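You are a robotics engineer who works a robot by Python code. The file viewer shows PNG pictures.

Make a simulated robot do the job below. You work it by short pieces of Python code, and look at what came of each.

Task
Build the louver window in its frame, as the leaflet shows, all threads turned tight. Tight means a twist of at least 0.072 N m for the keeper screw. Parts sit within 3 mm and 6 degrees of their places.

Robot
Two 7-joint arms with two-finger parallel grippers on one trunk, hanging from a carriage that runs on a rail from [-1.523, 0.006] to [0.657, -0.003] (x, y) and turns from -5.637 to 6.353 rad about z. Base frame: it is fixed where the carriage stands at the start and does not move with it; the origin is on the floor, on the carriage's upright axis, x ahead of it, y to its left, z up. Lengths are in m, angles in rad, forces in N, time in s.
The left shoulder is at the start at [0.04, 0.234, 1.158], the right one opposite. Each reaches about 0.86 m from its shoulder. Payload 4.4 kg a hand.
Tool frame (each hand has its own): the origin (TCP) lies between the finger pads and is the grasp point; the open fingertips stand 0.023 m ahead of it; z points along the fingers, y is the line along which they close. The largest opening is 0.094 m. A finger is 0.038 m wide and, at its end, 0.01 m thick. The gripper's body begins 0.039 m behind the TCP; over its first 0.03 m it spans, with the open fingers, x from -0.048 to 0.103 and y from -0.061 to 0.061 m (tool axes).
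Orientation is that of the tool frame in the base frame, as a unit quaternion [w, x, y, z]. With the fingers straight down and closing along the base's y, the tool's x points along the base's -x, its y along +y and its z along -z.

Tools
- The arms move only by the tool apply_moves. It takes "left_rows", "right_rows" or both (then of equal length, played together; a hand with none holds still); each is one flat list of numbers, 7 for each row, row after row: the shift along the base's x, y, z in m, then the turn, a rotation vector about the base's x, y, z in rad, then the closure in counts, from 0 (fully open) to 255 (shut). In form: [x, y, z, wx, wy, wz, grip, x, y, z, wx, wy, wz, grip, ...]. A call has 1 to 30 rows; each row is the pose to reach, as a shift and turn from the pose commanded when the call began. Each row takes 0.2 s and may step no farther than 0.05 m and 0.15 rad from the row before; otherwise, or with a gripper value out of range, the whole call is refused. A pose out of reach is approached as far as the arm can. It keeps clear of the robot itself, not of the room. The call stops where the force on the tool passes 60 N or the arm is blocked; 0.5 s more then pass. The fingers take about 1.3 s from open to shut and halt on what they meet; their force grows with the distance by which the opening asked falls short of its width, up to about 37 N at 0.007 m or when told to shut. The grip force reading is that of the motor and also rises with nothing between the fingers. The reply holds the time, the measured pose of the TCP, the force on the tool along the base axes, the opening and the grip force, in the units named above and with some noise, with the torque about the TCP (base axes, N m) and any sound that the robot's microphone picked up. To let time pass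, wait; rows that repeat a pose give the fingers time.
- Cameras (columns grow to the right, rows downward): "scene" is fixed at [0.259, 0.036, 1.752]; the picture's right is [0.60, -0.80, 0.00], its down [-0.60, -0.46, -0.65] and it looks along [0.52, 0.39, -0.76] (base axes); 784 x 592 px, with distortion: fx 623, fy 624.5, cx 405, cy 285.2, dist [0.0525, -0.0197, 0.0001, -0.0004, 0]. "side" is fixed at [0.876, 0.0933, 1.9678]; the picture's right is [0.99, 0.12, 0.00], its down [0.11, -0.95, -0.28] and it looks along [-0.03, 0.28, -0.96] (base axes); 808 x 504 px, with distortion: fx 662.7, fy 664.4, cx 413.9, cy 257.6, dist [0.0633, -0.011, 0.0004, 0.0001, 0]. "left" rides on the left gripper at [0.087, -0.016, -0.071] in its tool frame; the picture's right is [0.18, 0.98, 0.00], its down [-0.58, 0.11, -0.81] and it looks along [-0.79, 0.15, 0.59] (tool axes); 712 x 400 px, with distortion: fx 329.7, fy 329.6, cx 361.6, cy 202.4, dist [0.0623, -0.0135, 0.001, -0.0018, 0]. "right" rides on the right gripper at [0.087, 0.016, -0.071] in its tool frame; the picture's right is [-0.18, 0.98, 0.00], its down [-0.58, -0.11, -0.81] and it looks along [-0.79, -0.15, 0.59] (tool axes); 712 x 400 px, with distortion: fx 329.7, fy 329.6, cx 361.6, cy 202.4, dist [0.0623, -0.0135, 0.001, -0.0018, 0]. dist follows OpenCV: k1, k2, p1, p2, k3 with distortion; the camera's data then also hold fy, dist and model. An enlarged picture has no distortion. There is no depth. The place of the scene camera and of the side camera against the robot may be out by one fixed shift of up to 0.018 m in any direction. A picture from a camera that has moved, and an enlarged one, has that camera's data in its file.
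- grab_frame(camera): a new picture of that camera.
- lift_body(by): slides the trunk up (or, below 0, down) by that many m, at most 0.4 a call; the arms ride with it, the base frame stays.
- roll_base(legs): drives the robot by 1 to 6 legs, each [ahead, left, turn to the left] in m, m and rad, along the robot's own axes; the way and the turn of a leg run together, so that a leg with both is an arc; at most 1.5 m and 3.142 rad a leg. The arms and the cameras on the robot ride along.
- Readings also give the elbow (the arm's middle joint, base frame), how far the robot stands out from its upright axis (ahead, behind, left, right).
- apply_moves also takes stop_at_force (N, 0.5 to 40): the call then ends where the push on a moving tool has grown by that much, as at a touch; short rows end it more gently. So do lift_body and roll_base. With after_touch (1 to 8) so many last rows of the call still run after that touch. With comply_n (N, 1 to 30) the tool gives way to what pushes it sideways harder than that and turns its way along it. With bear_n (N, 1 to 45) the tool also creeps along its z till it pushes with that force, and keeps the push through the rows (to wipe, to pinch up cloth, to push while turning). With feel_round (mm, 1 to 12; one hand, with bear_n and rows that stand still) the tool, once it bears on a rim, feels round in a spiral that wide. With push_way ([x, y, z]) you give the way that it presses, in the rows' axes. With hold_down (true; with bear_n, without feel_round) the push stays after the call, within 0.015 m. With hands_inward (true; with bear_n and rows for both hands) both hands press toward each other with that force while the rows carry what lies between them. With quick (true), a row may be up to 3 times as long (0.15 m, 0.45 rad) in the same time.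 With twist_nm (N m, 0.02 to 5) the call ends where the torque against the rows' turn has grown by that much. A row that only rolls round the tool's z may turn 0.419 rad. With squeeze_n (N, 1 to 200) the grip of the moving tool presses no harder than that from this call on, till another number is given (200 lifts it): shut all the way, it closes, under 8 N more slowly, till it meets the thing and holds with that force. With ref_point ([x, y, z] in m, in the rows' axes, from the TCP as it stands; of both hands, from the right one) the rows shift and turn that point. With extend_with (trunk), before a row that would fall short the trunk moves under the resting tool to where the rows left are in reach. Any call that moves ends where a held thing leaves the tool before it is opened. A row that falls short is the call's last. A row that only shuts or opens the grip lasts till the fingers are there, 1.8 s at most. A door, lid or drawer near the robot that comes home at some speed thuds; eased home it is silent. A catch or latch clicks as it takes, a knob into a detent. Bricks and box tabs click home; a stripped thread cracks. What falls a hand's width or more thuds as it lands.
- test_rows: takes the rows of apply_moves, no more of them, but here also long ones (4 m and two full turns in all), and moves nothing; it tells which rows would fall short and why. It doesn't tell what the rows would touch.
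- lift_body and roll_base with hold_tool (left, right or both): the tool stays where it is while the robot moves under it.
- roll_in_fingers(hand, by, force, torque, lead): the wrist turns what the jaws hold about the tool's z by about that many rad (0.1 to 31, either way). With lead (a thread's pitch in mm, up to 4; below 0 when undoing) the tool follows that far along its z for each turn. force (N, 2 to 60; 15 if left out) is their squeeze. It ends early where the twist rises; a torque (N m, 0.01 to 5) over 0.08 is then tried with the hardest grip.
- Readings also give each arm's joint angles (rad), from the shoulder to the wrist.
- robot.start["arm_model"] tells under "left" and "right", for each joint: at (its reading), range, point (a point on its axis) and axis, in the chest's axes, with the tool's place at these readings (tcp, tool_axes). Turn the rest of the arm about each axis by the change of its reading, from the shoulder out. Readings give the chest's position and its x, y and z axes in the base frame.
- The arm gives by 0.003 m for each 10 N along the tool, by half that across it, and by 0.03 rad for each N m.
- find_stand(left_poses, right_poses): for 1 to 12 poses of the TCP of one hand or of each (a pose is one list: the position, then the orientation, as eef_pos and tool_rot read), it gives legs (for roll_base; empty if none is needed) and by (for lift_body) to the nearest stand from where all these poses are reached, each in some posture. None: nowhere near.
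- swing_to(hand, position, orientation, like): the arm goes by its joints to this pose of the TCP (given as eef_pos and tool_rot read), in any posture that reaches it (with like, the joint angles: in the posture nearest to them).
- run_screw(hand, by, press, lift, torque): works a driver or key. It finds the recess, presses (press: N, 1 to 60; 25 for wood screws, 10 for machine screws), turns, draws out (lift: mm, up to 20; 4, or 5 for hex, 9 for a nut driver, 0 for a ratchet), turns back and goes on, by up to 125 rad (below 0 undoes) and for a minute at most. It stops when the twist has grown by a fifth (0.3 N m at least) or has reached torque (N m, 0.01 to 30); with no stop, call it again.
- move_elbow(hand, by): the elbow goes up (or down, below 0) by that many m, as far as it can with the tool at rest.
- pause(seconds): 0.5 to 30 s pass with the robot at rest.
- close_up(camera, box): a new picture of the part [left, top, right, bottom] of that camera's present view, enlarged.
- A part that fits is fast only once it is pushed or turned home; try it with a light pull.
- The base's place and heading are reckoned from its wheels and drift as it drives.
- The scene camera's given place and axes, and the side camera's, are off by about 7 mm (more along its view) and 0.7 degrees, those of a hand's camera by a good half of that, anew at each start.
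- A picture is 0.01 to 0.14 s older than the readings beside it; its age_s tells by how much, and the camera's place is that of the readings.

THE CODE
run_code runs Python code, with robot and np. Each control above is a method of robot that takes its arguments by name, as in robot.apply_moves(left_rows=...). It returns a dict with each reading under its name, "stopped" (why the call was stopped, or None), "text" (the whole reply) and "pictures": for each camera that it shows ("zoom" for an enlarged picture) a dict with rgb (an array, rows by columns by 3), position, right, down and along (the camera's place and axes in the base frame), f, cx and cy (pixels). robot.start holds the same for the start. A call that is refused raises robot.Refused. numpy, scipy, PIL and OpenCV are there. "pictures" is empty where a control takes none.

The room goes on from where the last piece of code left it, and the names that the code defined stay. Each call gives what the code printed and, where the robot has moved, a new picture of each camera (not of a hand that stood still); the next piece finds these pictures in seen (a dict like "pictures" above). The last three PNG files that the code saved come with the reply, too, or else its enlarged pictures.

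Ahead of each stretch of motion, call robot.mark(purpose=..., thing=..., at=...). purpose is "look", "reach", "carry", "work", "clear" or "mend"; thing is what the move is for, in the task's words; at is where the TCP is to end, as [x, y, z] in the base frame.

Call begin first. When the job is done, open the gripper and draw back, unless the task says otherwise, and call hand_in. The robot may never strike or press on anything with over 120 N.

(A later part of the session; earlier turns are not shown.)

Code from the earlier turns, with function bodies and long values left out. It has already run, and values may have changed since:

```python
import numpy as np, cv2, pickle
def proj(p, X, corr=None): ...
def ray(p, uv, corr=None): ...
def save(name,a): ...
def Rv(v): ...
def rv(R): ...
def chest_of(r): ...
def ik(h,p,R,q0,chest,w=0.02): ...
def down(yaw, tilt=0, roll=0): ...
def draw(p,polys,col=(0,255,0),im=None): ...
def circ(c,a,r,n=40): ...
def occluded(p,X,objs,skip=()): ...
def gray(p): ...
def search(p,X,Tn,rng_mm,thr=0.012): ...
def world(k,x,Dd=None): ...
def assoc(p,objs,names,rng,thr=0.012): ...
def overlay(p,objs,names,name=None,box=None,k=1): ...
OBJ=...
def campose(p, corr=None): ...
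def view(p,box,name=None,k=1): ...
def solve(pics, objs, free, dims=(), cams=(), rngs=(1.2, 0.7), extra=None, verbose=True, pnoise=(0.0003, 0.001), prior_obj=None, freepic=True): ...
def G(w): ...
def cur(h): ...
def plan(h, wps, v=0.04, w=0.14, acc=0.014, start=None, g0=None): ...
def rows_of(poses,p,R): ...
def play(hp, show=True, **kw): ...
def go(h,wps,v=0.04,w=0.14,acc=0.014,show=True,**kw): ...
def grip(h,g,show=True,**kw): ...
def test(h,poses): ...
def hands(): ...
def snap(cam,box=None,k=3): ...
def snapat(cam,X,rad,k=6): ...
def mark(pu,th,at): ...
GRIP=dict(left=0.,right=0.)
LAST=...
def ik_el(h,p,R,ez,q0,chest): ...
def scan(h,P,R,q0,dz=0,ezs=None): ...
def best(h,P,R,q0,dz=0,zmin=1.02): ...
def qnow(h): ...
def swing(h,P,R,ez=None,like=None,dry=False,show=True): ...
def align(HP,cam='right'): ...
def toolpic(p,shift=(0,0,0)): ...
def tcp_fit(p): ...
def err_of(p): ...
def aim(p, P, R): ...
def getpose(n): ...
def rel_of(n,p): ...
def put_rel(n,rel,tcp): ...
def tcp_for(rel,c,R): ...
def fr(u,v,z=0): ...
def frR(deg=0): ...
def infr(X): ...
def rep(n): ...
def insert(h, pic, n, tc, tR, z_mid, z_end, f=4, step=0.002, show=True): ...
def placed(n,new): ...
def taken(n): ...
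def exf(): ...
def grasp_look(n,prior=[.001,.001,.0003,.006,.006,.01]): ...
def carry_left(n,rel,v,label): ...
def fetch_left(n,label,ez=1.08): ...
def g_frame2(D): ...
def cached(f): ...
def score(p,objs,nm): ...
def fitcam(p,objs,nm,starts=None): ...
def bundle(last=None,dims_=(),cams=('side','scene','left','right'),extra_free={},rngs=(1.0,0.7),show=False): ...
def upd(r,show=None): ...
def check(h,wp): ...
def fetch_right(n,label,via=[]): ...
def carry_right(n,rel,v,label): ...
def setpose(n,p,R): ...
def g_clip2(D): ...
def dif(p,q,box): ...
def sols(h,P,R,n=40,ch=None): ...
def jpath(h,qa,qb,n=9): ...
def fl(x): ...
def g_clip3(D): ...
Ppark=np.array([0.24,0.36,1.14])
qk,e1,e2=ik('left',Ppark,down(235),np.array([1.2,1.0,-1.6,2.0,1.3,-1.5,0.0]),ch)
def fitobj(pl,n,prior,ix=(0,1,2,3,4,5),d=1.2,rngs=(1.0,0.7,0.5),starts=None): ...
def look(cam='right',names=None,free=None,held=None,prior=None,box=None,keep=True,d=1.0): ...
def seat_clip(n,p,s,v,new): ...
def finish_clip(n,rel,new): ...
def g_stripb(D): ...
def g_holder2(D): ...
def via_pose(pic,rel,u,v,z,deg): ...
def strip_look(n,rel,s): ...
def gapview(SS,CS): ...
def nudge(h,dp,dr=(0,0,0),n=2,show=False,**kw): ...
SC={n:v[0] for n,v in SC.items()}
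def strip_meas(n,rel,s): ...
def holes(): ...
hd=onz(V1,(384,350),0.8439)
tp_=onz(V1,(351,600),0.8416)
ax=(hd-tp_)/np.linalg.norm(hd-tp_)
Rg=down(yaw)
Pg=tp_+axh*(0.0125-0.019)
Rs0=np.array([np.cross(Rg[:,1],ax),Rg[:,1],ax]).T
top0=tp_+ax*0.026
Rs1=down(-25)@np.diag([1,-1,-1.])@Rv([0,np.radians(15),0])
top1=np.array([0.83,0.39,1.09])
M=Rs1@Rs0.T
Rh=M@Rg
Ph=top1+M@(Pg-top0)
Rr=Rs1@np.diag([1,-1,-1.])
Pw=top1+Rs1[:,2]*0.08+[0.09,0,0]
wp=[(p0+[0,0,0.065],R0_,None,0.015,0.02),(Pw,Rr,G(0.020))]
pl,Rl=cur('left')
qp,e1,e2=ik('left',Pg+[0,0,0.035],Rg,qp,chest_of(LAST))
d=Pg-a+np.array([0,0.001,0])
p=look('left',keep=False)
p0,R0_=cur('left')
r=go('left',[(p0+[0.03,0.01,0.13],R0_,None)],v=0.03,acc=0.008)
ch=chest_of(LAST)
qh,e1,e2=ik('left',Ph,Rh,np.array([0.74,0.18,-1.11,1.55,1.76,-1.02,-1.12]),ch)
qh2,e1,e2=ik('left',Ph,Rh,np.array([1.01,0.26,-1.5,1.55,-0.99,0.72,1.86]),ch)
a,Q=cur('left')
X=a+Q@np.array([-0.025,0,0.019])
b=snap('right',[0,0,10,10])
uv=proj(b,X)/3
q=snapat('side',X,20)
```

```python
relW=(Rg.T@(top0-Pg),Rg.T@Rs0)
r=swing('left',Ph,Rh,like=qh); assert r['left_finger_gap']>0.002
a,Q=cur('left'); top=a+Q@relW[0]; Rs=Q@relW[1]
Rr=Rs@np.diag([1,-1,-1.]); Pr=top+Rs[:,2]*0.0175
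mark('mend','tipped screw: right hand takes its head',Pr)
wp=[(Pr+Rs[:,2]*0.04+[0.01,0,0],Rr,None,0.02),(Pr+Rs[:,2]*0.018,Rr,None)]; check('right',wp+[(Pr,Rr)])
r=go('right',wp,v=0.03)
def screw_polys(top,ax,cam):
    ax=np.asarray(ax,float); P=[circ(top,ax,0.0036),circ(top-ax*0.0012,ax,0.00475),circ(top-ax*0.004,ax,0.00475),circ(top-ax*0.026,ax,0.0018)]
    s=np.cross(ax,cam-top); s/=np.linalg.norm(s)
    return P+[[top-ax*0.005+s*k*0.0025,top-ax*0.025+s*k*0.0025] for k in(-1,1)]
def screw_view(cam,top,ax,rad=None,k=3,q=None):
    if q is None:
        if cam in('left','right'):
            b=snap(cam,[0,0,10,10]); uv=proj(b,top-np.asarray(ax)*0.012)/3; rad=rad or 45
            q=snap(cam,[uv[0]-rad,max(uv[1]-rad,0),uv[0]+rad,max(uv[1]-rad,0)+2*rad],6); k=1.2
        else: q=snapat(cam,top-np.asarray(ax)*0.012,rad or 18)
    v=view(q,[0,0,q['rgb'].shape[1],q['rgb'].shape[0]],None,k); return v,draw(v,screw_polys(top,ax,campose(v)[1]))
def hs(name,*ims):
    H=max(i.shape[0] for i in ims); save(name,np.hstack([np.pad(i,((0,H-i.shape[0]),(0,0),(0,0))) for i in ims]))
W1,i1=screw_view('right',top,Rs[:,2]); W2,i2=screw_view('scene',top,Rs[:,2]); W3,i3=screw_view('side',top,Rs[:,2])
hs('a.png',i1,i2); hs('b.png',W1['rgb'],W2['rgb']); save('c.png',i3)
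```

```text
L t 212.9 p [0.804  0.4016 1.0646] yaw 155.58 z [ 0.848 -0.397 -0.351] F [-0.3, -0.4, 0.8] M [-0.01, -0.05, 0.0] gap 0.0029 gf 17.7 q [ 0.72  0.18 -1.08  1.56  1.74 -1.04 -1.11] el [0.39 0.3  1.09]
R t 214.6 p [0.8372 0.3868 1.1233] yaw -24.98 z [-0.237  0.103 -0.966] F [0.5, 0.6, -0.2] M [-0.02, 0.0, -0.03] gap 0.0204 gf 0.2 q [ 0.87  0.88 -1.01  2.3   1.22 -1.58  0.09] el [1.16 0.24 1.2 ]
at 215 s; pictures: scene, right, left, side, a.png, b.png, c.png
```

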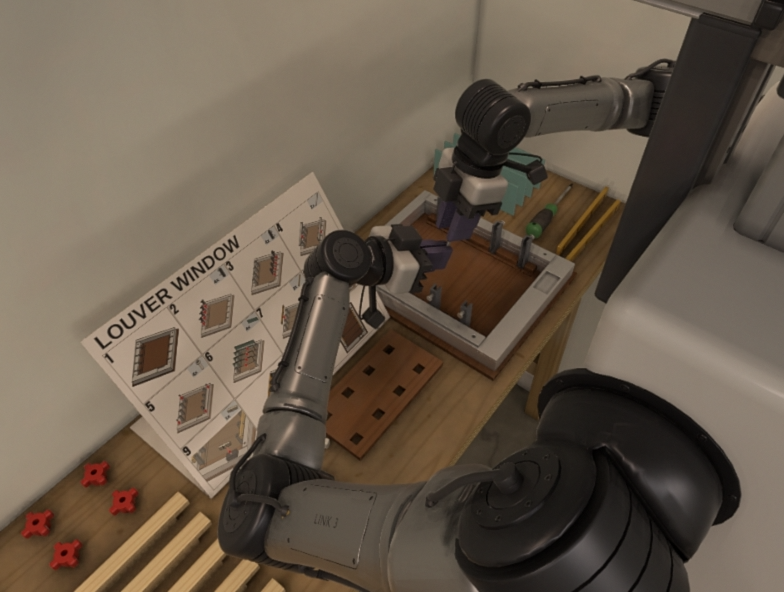

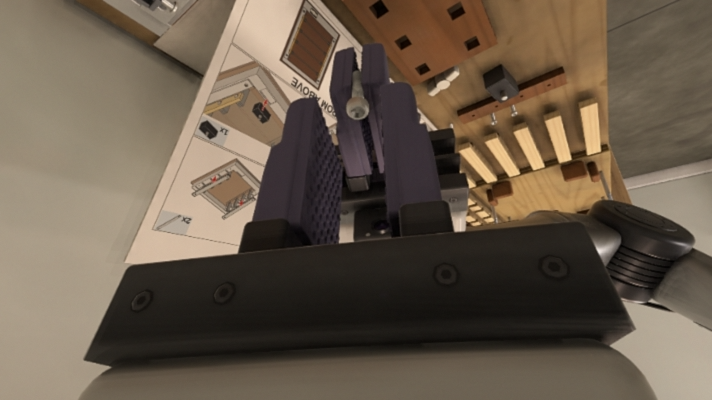

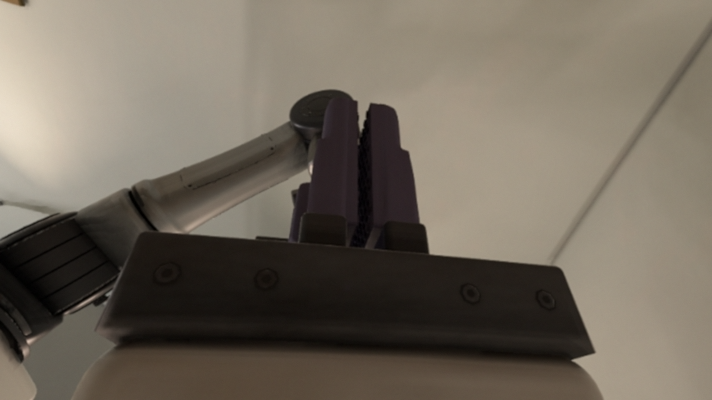

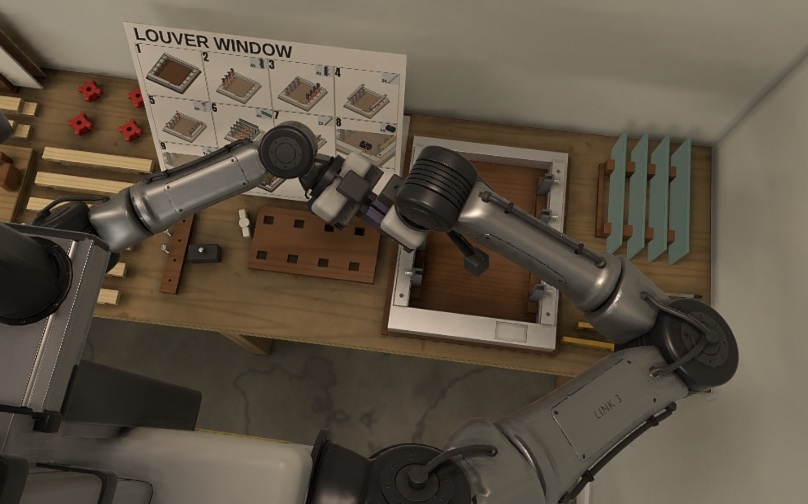

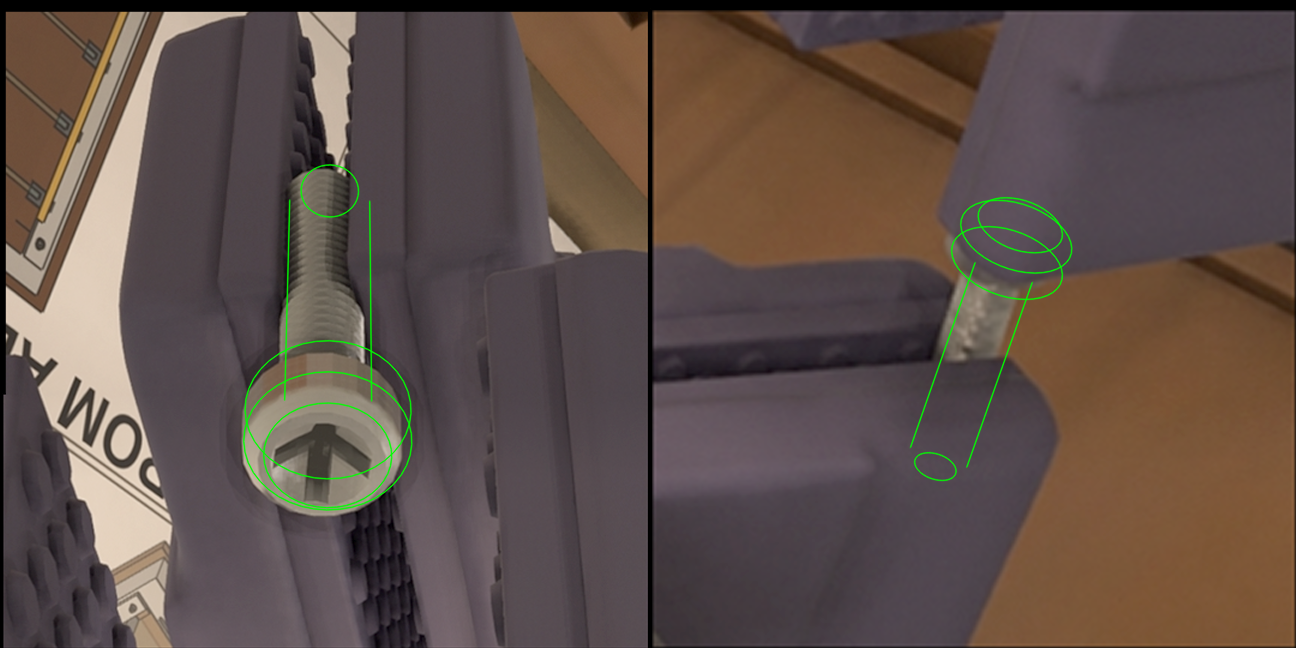

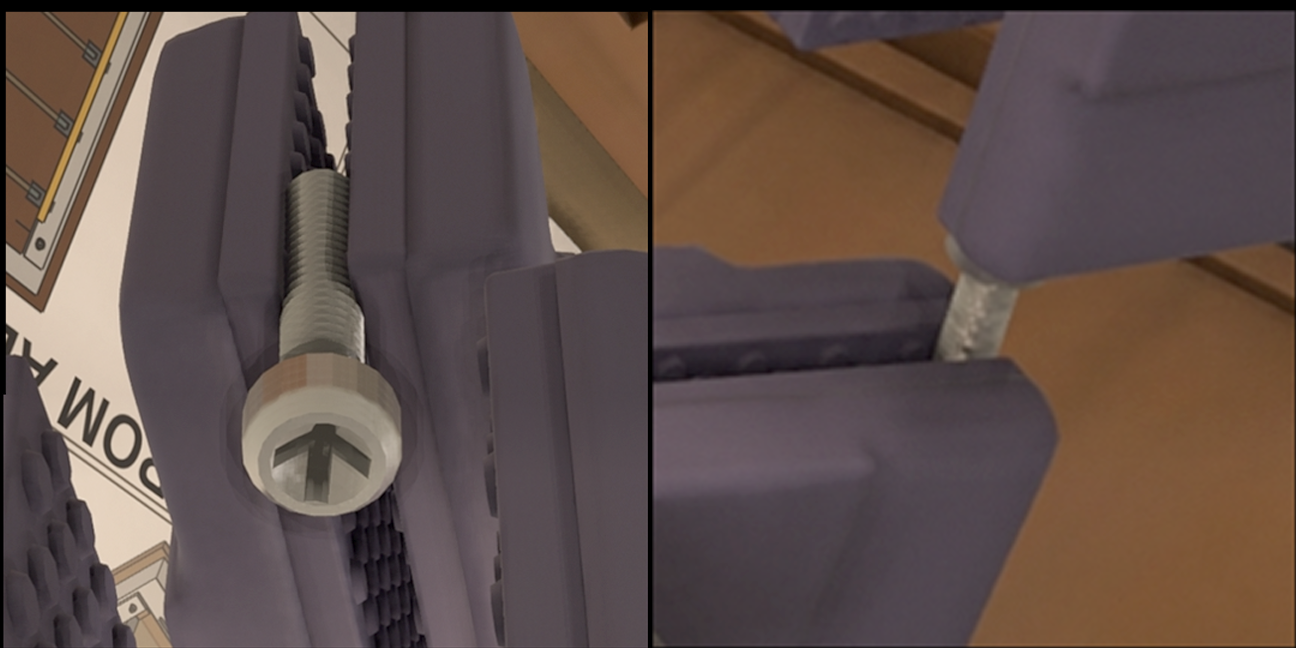

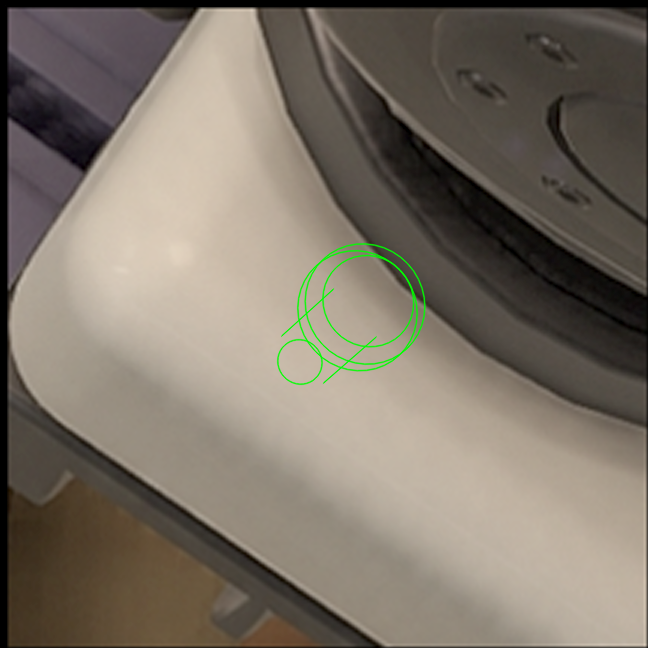

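```python
def on_plane(p,uv,X,n):
    c,d=ray(p,uv); return c+d*((np.asarray(X)-c)@n)/(d@n)
t2=on_plane(W1,(322,462),top,Rs[:,2]); print(t2-top)
Pr=t2+Rs[:,2]*0.0177; P,R=aim(W1,Pr,Rr)
r=go('right',[(P,R,G(0.017))],v=0.008)
r=grip('right',255,squeeze_n=20); print(r['left_force'])
assert 0.006<r['right_finger_gap']<0.0105
r=grip('left',G(0.022))
a,Q=tcp_fit(snap('right',[0,0,10,10])); top=a+Q[:,2]*0.0177
W1,i1=screw_view('right',top,-Q[:,2]); W2,i2=screw_view('scene',top,-Q[:,2]); hs('a.png',i1,i2); hs('b.png',W1['rgb'],W2['rgb'])
```

```text
[-0.0002  0.0005  0.0001]
R t 215.8 p [0.8334 0.3875 1.1071] yaw -24.87 z [-0.237  0.103 -0.966] F [0.3, 0.1, 0.0] M [-0.01, 0.0, -0.04] gap 0.0166 gf 0.1 q [ 0.84  0.87 -1.03  2.28  1.18 -1.55  0.08] el [1.16 0.24 1.2 ]
R t 217.1 p [0.8331 0.3875 1.1069] yaw -24.84 z [-0.243  0.11  -0.964] F [-0.2, -0.4, -0.3] M [0.0, 0.0, -0.02] gap 0.0081 gf 18.5 q [ 0.84  0.87 -1.03  2.28  1.17 -1.55  0.08] el [1.16 0.24 1.2 ]
  stopped: None {'right_mean force': [0.12, -0.27, -0.06]}
[-0.3, 0.0, 0.6]
L t 218.1 p [0.8042 0.4013 1.0647] yaw 154.49 z [ 0.851 -0.392 -0.35 ] F [-0.4, 0.8, 0.0] M [0.04, -0.01, 0.0] gap 0.022 gf 0.0 q [ 0.72  0.18 -1.08  1.56  1.74 -1.04 -1.12] el [0.39 0.3  1.09]
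  stopped: None {'left_mean force': [0.15, 0.4, 0.03]}
at 218 s; pictures: scene, right, left, side, a.png, b.png
```

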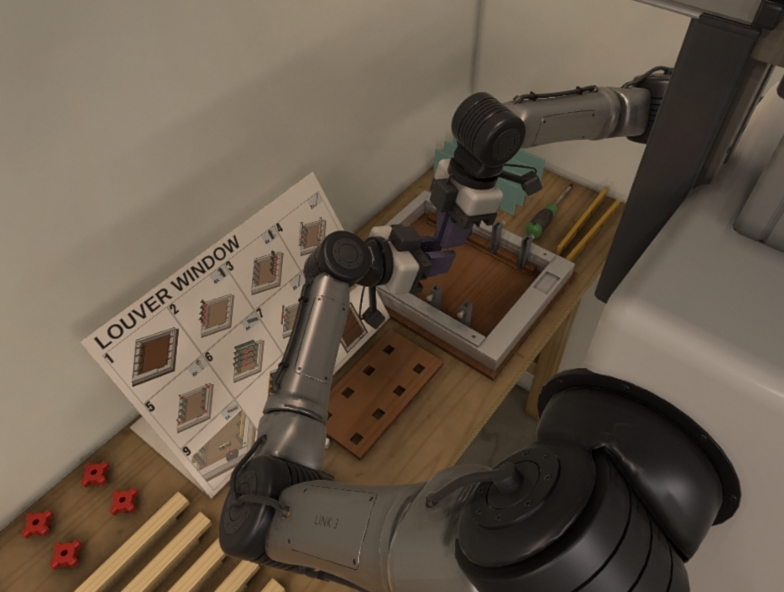

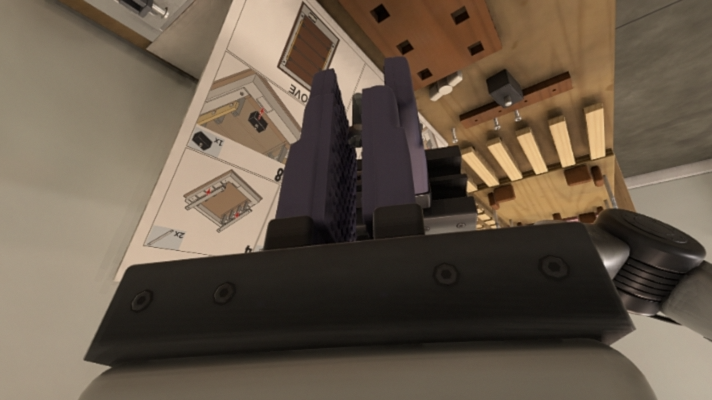

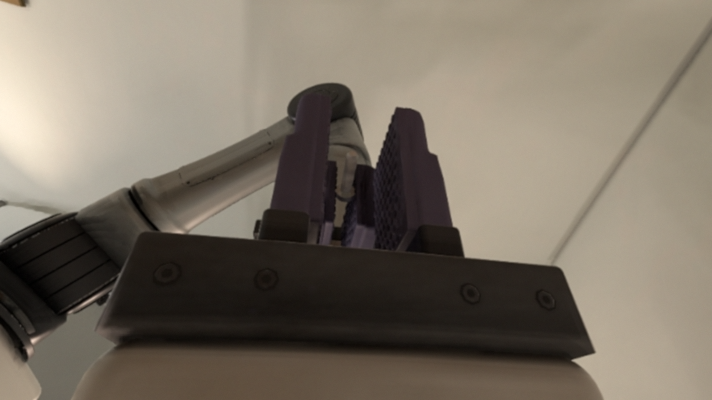

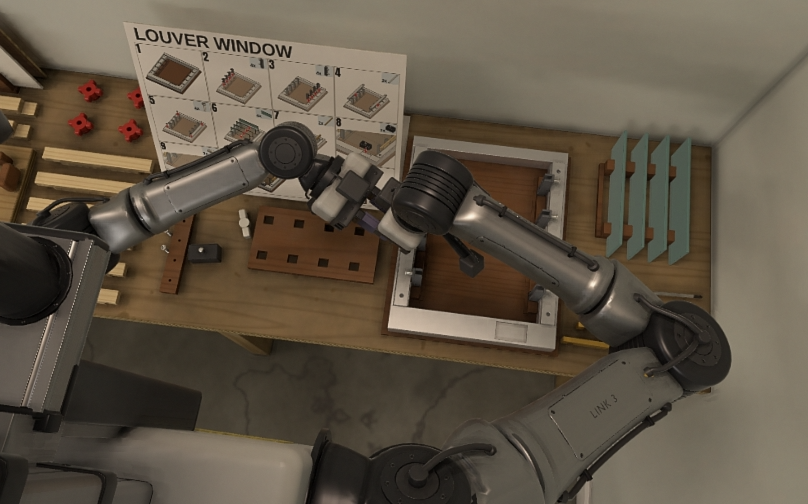

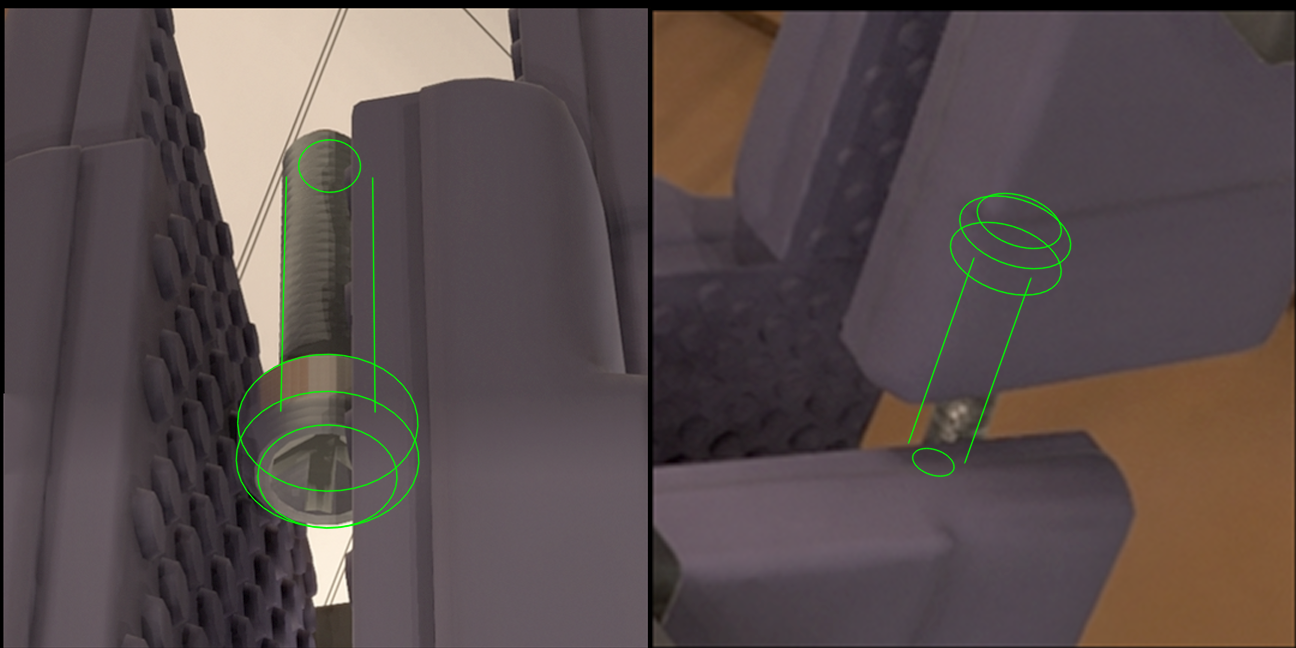

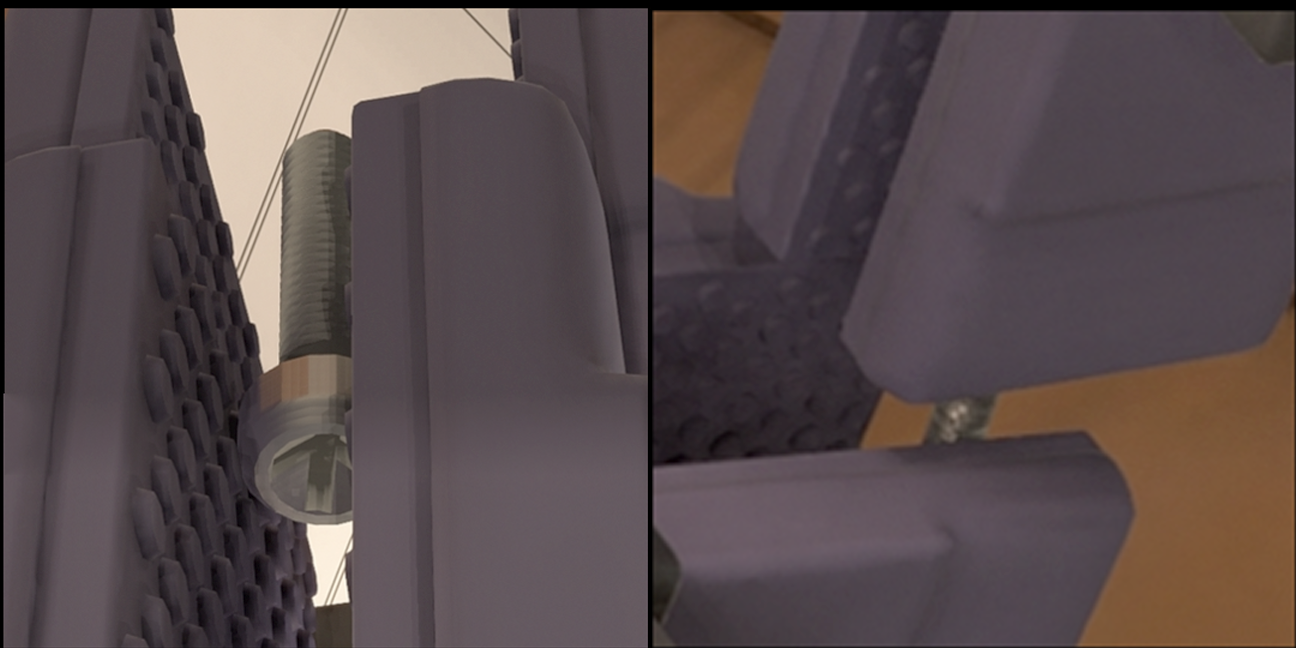

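```python
import inspect
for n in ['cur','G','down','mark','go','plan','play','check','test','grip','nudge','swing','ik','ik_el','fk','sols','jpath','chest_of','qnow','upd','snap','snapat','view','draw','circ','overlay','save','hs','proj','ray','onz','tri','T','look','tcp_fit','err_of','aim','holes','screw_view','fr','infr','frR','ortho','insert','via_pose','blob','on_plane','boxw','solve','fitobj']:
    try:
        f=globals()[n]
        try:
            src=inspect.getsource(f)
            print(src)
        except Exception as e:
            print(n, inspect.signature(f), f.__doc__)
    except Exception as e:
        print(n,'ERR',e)
print(cur('left'),cur('right'))
```

```text
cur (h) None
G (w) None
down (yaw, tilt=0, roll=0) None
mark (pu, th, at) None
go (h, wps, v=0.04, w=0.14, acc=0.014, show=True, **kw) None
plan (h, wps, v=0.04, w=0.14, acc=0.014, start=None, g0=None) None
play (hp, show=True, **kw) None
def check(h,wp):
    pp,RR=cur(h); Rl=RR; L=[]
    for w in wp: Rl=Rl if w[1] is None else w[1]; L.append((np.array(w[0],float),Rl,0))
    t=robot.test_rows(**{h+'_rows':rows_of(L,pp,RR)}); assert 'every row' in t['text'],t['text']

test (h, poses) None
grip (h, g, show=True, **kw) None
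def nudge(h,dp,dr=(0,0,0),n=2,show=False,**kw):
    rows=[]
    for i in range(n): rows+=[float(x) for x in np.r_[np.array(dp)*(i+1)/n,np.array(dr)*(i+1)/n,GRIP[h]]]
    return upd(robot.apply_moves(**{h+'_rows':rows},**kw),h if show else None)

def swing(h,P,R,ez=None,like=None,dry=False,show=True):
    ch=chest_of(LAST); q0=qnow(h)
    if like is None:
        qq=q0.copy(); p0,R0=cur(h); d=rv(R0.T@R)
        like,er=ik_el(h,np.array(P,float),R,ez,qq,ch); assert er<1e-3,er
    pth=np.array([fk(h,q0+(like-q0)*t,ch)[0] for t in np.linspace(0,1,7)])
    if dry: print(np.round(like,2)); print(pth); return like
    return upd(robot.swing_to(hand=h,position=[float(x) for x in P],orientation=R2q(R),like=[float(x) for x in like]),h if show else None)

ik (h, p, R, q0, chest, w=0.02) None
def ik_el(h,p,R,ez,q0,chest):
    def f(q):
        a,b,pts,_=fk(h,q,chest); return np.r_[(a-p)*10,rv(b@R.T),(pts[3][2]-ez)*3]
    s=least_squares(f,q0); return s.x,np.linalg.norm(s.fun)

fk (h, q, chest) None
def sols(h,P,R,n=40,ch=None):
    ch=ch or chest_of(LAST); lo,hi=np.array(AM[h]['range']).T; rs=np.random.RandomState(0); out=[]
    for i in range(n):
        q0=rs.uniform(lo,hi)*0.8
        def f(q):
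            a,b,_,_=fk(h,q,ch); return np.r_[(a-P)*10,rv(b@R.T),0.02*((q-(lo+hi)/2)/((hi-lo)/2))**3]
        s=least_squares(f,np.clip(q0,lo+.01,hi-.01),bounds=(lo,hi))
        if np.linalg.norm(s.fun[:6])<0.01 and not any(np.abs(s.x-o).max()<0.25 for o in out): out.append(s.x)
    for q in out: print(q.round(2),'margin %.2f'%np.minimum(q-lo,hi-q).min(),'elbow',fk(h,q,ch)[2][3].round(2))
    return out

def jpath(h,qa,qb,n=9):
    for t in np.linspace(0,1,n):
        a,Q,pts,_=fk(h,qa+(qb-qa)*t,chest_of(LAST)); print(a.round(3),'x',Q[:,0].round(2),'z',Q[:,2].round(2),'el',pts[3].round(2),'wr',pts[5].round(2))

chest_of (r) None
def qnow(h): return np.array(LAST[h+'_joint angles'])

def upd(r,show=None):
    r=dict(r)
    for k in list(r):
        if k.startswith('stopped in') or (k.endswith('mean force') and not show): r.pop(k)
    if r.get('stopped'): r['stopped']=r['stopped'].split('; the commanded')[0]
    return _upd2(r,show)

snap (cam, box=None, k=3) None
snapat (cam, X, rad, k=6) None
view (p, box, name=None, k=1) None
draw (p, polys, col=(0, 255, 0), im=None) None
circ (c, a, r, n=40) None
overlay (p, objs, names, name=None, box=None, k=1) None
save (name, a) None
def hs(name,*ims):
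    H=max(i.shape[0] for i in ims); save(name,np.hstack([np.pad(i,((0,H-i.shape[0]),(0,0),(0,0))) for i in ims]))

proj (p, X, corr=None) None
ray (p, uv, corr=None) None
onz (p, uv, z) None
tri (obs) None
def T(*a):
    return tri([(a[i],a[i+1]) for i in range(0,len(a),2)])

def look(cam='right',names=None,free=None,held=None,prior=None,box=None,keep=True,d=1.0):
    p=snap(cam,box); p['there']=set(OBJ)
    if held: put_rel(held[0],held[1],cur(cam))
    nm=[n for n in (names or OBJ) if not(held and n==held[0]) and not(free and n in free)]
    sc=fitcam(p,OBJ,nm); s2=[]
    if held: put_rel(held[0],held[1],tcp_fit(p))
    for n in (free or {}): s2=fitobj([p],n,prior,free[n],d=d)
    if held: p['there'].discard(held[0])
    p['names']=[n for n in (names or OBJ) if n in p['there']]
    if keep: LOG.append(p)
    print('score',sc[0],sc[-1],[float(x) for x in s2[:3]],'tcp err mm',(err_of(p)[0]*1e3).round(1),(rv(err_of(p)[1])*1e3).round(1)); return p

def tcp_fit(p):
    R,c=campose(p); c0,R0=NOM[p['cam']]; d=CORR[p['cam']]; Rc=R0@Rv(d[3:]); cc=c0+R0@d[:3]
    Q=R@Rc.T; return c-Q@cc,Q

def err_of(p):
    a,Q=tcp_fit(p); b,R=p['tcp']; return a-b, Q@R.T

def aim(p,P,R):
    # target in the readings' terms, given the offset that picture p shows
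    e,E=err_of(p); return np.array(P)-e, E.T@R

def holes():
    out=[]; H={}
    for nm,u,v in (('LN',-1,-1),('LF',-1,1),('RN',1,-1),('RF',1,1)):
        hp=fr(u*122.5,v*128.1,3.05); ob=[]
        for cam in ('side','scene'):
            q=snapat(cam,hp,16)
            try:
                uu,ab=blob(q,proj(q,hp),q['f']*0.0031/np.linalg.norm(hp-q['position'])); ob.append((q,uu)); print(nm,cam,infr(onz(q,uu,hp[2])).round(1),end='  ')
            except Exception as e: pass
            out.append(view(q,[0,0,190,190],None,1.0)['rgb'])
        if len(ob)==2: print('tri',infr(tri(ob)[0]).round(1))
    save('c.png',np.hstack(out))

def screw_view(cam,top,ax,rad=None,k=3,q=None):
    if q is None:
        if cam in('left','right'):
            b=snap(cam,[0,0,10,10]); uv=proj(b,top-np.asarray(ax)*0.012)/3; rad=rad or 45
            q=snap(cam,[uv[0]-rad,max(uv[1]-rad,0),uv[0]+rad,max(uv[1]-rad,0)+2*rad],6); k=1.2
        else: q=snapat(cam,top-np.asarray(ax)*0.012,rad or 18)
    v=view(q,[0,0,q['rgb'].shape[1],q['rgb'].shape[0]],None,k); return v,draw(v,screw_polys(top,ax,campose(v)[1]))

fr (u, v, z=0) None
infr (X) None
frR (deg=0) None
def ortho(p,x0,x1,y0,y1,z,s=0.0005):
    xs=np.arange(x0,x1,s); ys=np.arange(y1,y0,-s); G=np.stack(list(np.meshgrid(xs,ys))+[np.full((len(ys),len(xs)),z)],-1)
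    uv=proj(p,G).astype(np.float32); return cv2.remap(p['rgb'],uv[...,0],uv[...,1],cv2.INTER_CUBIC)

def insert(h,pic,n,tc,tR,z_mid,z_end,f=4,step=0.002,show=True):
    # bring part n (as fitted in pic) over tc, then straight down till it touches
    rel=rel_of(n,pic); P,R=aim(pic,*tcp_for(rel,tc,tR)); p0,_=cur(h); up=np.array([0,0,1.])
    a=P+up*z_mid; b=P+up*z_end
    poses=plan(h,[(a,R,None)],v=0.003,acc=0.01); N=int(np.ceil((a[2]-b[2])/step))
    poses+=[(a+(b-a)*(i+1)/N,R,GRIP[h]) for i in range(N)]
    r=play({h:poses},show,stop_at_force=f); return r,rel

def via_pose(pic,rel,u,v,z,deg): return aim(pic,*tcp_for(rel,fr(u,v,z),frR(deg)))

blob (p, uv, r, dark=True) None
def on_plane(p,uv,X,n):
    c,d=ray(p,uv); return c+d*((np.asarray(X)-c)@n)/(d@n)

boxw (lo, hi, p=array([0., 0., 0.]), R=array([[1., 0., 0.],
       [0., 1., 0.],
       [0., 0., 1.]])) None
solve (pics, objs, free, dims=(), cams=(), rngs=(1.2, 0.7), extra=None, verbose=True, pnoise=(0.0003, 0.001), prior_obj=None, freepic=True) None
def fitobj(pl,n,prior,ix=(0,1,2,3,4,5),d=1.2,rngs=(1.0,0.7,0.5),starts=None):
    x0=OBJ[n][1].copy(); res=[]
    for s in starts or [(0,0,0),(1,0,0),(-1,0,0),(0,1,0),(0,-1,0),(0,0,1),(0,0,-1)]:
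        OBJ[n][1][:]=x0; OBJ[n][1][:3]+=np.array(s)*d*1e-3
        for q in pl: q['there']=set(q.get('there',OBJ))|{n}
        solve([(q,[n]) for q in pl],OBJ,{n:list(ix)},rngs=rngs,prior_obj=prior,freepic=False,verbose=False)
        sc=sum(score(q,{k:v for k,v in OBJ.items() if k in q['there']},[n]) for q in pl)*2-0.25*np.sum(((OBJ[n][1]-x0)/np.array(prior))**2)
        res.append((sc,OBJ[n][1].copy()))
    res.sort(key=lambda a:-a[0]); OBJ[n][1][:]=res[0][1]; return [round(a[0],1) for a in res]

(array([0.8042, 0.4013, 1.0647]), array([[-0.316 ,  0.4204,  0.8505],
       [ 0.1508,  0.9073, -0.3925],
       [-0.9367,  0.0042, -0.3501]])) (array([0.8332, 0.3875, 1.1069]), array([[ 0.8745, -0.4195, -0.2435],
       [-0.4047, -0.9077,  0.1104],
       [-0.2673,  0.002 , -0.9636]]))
at 218 s; pictures: none, as the robot has not moved
```

```python
ps=snap('side'); pc=snap('scene')
save('a.png',ps['rgb']); save('b.png',pc['rgb'])
pr=snap('right'); pl=snap('left')
hs('c.png',pr['rgb'],pl['rgb'])
print(ps['rgb'].shape,pr['rgb'].shape)
print({k:v for k,v in LAST.items() if k not in('text','pictures')})
print(qk, Ppark, GRIP, SC)
```

```text
(786, 2136, 3) (786, 2136, 3)
{'stopped': None, 'time_s': 218.1, 'left_eef_pos': [0.8042, 0.4013, 1.0647], 'left_tool_rot': [0.557, 0.178, 0.802, -0.121], 'left_force': [-0.4, 0.8, 0.0], 'left_mean force': [0.15, 0.4, 0.03], 'left_ft_torque': [0.04, -0.01, 0.0], 'left_finger_gap': 0.022, 'left_gripper_force': 0.0, 'left_joint angles': [0.717, 0.176, -1.08, 1.557, 1.735, -1.04, -1.115], 'left_elbow': [0.3873, 0.3014, 1.0859], 'right_eef_pos': [0.8332, 0.3875, 1.1069], 'right_tool_rot': [-0.028, 0.968, -0.213, -0.132], 'right_force': [0.4, -0.6, 0.7], 'right_ft_torque': [0.0, 0.01, -0.02], 'right_finger_gap': 0.0081, 'right_gripper_force':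 18.6, 'right_joint angles': [0.841, 0.869, -1.03, 2.279, 1.171, -1.546, 0.079], 'right_elbow': [1.161, 0.2356, 1.1965], 'trunk travel left (down, up)': [-0.576, 0.194], 'robot x, y, heading': [0.6507, -0.0039, 1.55], 'stands out': [0.532, 0.094, 0.347, 0.581], 'chest position': [0.6527, -0.002, 1.3588], 'chest axes': [[0.0203, 0.9998, 0.0], [-0.9998, 0.0203, 0.0], [0.0, 0.0, 1.0]]}
[ 1.3129  1.5214 -1.4818  2.2279  1.4574 -1.4456  0.1224] [0.24 0.36 1.14] {'left': 195.44585987261146, 'right': 255} {'sc1': array([0.4218, 0.4705, 0.866 ]), 'sc2': array([0.4165, 0.4039, 0.8652]), 'sc3': array([0.4191, 0.3728, 0.8655]), 'sc4': array([0.6139, 0.3551, 0.8654])}
at 218 s; pictures: none, as the robot has not moved
```

View /tmp/a.png

```text
The path /tmp/a.png does not exist. Please provide a valid path.
```

```python
import os
print(os.getcwd(), os.listdir('.')[:30])
print(type(ps), ps.keys(), ps['rgb'].shape, ps['f'])
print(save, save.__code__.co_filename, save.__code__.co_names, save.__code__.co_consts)
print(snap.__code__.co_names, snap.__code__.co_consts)
```

```text
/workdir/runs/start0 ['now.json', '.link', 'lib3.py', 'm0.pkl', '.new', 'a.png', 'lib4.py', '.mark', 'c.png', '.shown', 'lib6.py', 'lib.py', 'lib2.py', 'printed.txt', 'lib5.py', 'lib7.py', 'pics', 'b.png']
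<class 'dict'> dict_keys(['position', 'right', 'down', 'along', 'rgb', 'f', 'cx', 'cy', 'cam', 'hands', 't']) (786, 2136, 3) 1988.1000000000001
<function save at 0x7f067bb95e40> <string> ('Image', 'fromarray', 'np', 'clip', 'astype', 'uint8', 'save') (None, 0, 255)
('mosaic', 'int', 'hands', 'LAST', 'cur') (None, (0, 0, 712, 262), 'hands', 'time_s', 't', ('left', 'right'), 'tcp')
at 218 s; pictures: none, as the robot has not moved
```

View /workdir/runs/start0/a.png

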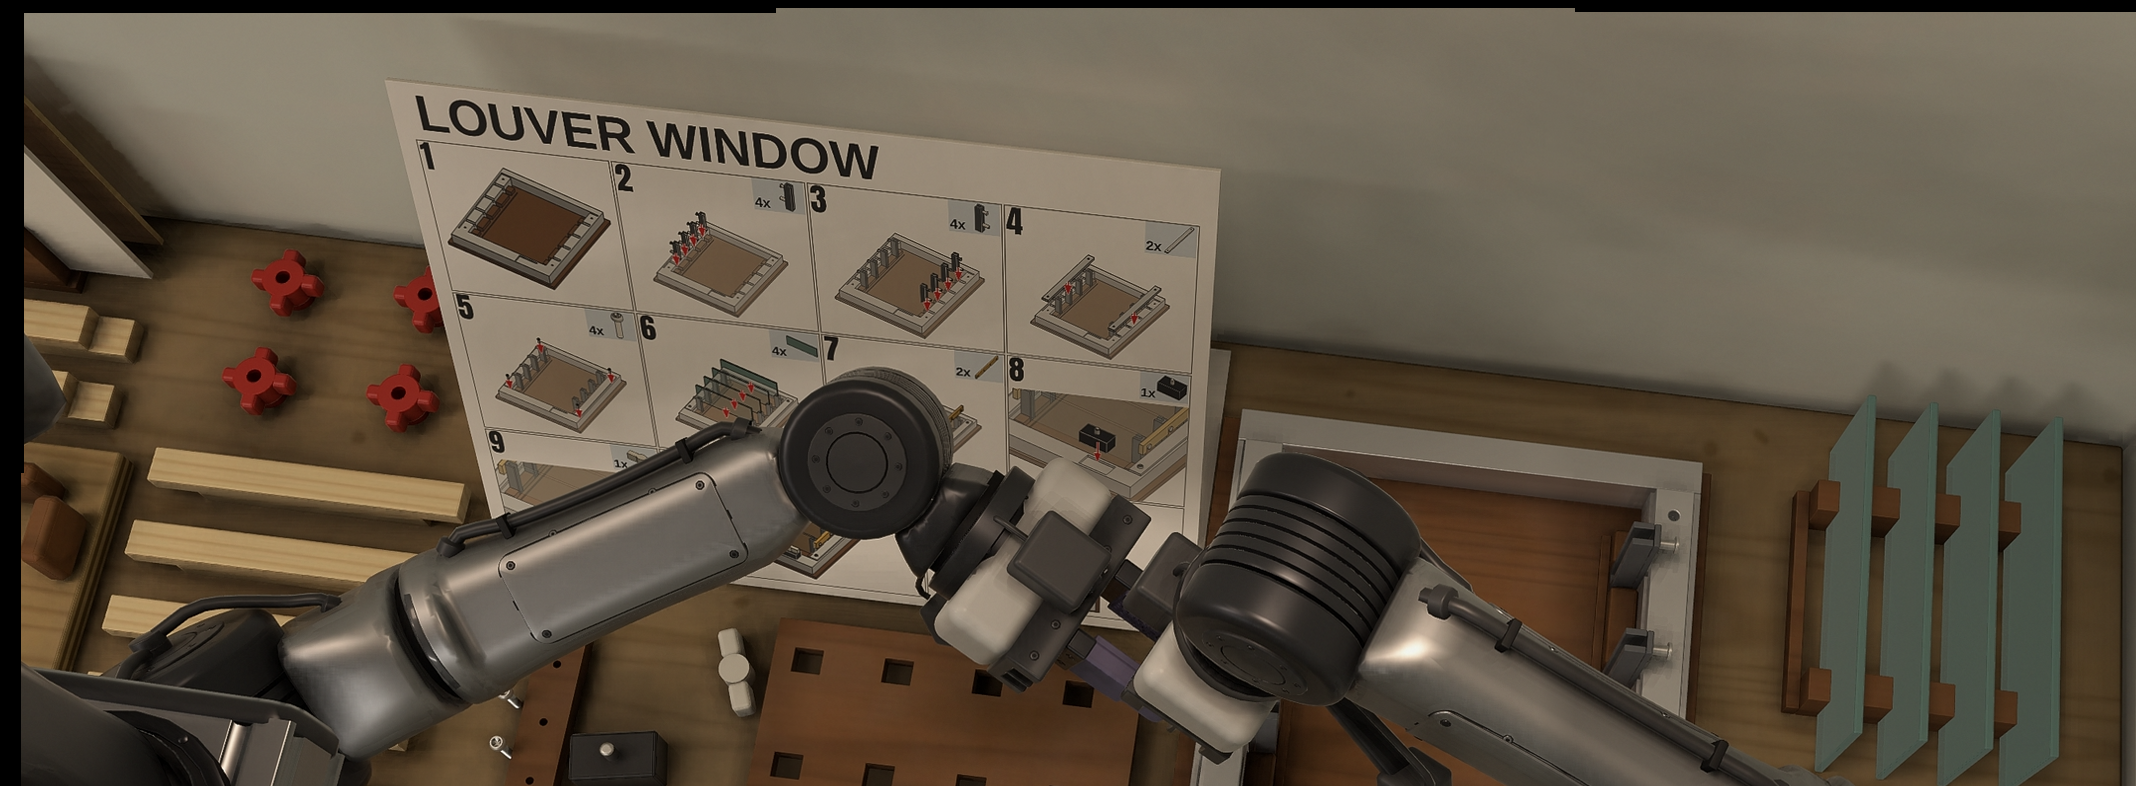

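View /workdir/runs/start0/c.png

```text
read_image /workdir/runs/start0/c.png failed: ret.returncode=1, ret.stderr=b'convert: the picture is 4272x786 pixels; each side may be at most 4096\n'
```

```python
p,R=cur('right')
P1=p+R[:,0]*0.055+np.array([0,0,0.012])
HOLE={'LN':(-122.0,-128.1),'LF':(-122.2,128.3),'RN':(122.4,-128.3),'RF':(122.5,128.0)}
Ph=fr(*HOLE['LN'],3.9+9+43.7)
check('right',[(P1,None),(Ph+[0.01,0,0.05],down(0)),(Ph,down(0))])
jpath('left',qnow('left'),qk,7)
print(P1,Ph)
```

```text
Traceback (most recent call last):
  File "code86", line 5, in <module>
    check('right',[(P1,None),(Ph+[0.01,0,0.05],down(0)),(Ph,down(0))])
    ~~~~~^^^^^^^^^^^^^^^^^^^^^^^^^^^^^^^^^^^^^^^^^^^^^^^^^^^^^^^^^^^^^
  File "code42", line 24, in check
    t=robot.test_rows(**{h+'_rows':rows_of(L,pp,RR)}); assert 'every row' in t['text'],t['text']
                                                              ^^^^^^^^^^^^^^^^^^^^^^^^
AssertionError: right hand would fall short: row 3 (row 3: the arm would meet the other arm; short by 0.021 m and 0.0 rad; the last pose is in reach with the trunk moved by -0.05 m; with extend_with the robot looks for a place from which the rows are in reach)
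at 218 s; pictures: scene, side
```

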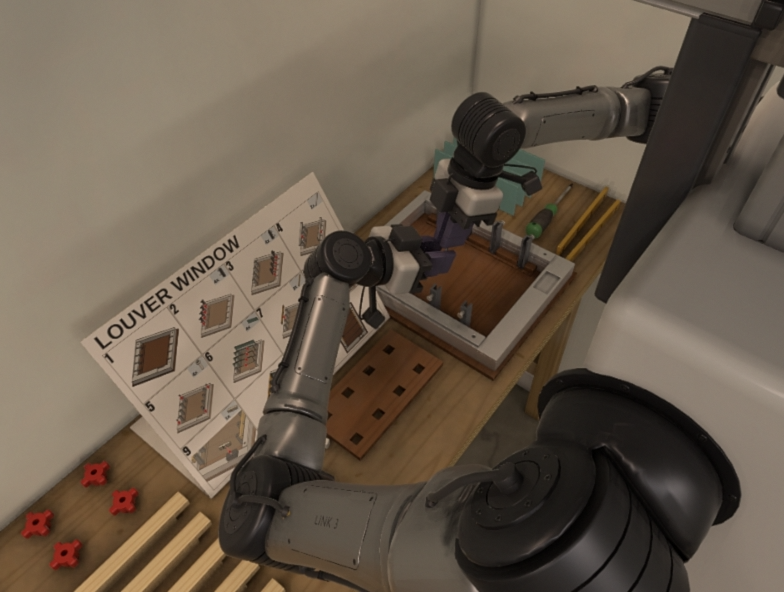

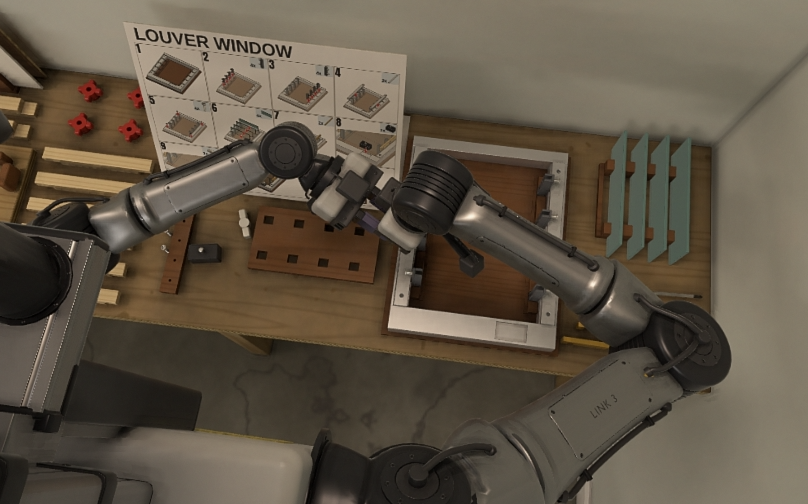

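```python
mark('carry','keeper screw',Ph)
go('right',[(P1,down(-20,-10) if False else None,None)],v=0.03)
jpath('left',qnow('left'),qk,7)
```

```text
R t 219.3 p [0.8801 0.3662 1.1039] yaw -24.84 z [-0.243  0.11  -0.964] F [0.4, -0.1, 1.2] M [-0.03, -0.03, 0.01] gap 0.0081 gf 17.9 q [ 0.78  1.04 -0.99  2.35  1.21 -1.46  0.  ] el [1.2  0.19 1.22]
[0.804 0.403 1.067] x [-0.31  0.15 -0.94] z [ 0.85 -0.39 -0.35] el [0.39 0.3  1.09] wr [0.67 0.47 1.12]
[0.705 0.43  1.051] x [-0.57  0.11 -0.82] z [ 0.75 -0.33 -0.57] el [0.31 0.31 1.12] wr [0.58 0.48 1.14]
[0.602 0.449 1.051] x [-0.77  0.   -0.64] z [ 0.62 -0.25 -0.75] el [0.23 0.31 1.17] wr [0.5  0.49 1.17]
[0.498 0.453 1.064] x [-0.89 -0.17 -0.43] z [ 0.46 -0.16 -0.87] el [0.16 0.28 1.22] wr [0.42 0.48 1.21]
[0.399 0.44  1.088] x [-0.89 -0.39 -0.24] z [ 0.29 -0.08 -0.95] el [0.11 0.24 1.27] wr [0.35 0.45 1.24]
[0.312 0.408 1.116] x [-0.78 -0.62 -0.09] z [ 0.13 -0.03 -0.99] el [0.07 0.17 1.32] wr [0.29 0.41 1.28]
[0.241 0.359 1.143] x [-0.57 -0.82  0.  ] z [ 0. -0. -1.] el [0.05 0.1  1.35] wr [0.24 0.36 1.3 ]
at 219 s; pictures: scene, right, side
```

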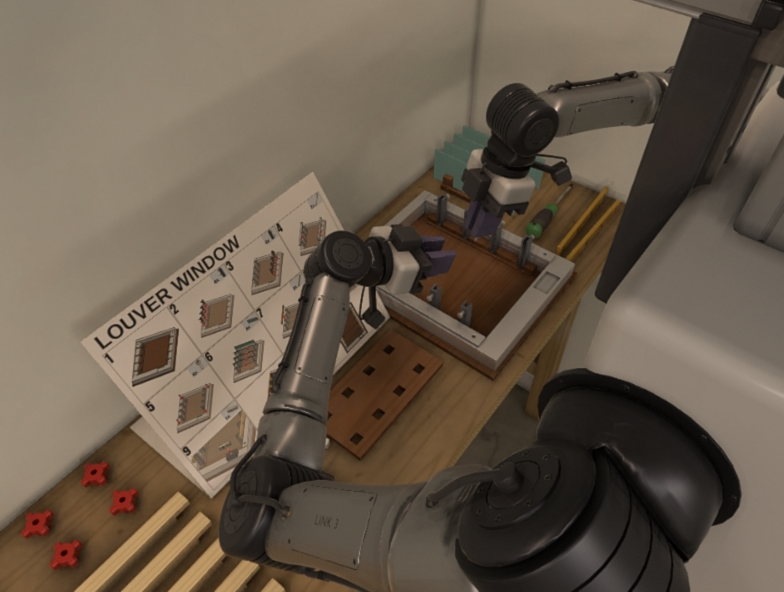

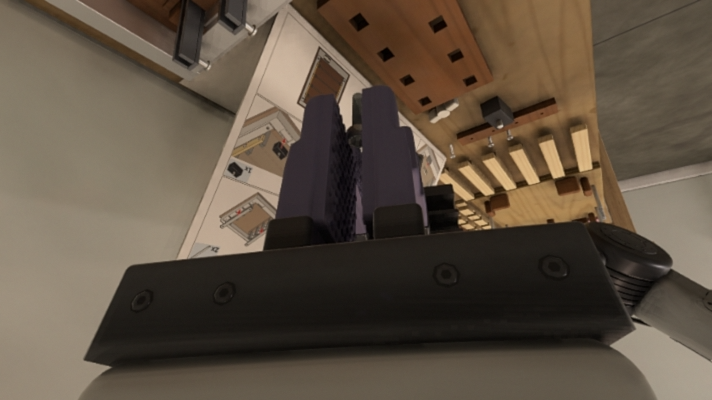

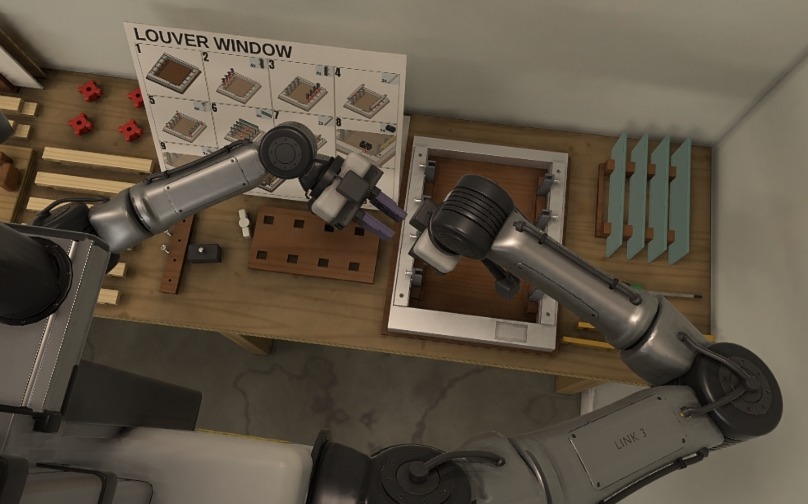

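```python
mark('clear','keeper screw',Ppark)
swing('left',Ppark,down(235),like=qk)
check('right',[(Ph+[0.005,0,0.05],down(0)),(Ph,down(0))])
mark('carry','keeper screw',Ph)
go('right',[(Ph+[0.003,0,0.045],down(0),None,0.03),(Ph,down(0),None,0,0.012)])
p=look('right')
a,Q=tcp_fit(p); top=a+Q@[0,0,0.0177]
print(infr(top),infr(top+Q[:,2]*0.026),Q[:,2])
v1,i1=screw_view('right',top,-Q[:,2]); v2,i2=screw_view('scene',top,-Q[:,2],k=4)
hp=fr(*HOLE['LN'],3.9)
i1=draw(v1,[circ(hp,[0,0,1],0.0032)],(255,0,0),i1); i2=draw(v2,[circ(hp,[0,0,1],0.0032)],(255,0,0),i2)
hs('c.png',i1,i2); hs('b.png',v1['rgb'],v2['rgb'])
```

```text
L t 222.8 p [0.2399 0.3607 1.1382] yaw -125.08 z [-0.003  0.001 -1.   ] F [-0.4, 0.3, -0.5] M [0.02, -0.04, 0.02] gap 0.022 gf 0.1 q [ 1.19  1.52 -1.36  2.22  1.45 -1.45  0.12] el [0.05 0.1  1.34]
R t 225.1 p [0.8376 0.3352 0.9373] yaw -0.23 z [ 0.006 -0.002 -1.   ] F [-0.1, 0.2, -0.7] M [-0.01, 0.01, 0.04] gap 0.0081 gf 18.3 q [ 0.66  0.79 -1.33  2.12  0.83 -1.52 -0.32] el [1.14 0.21 1.14]
score 125 60 [] tcp err mm [ 0.2 -0.4 -0.6] [-1.3 -1.7 -3.1]
[-119.9947 -127.1376   38.0002] [-119.7934 -127.2238   12.0011] [ 0.0077 -0.0034 -1.    ]
at 225 s; pictures: scene, right, left, side, c.png, b.png
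```

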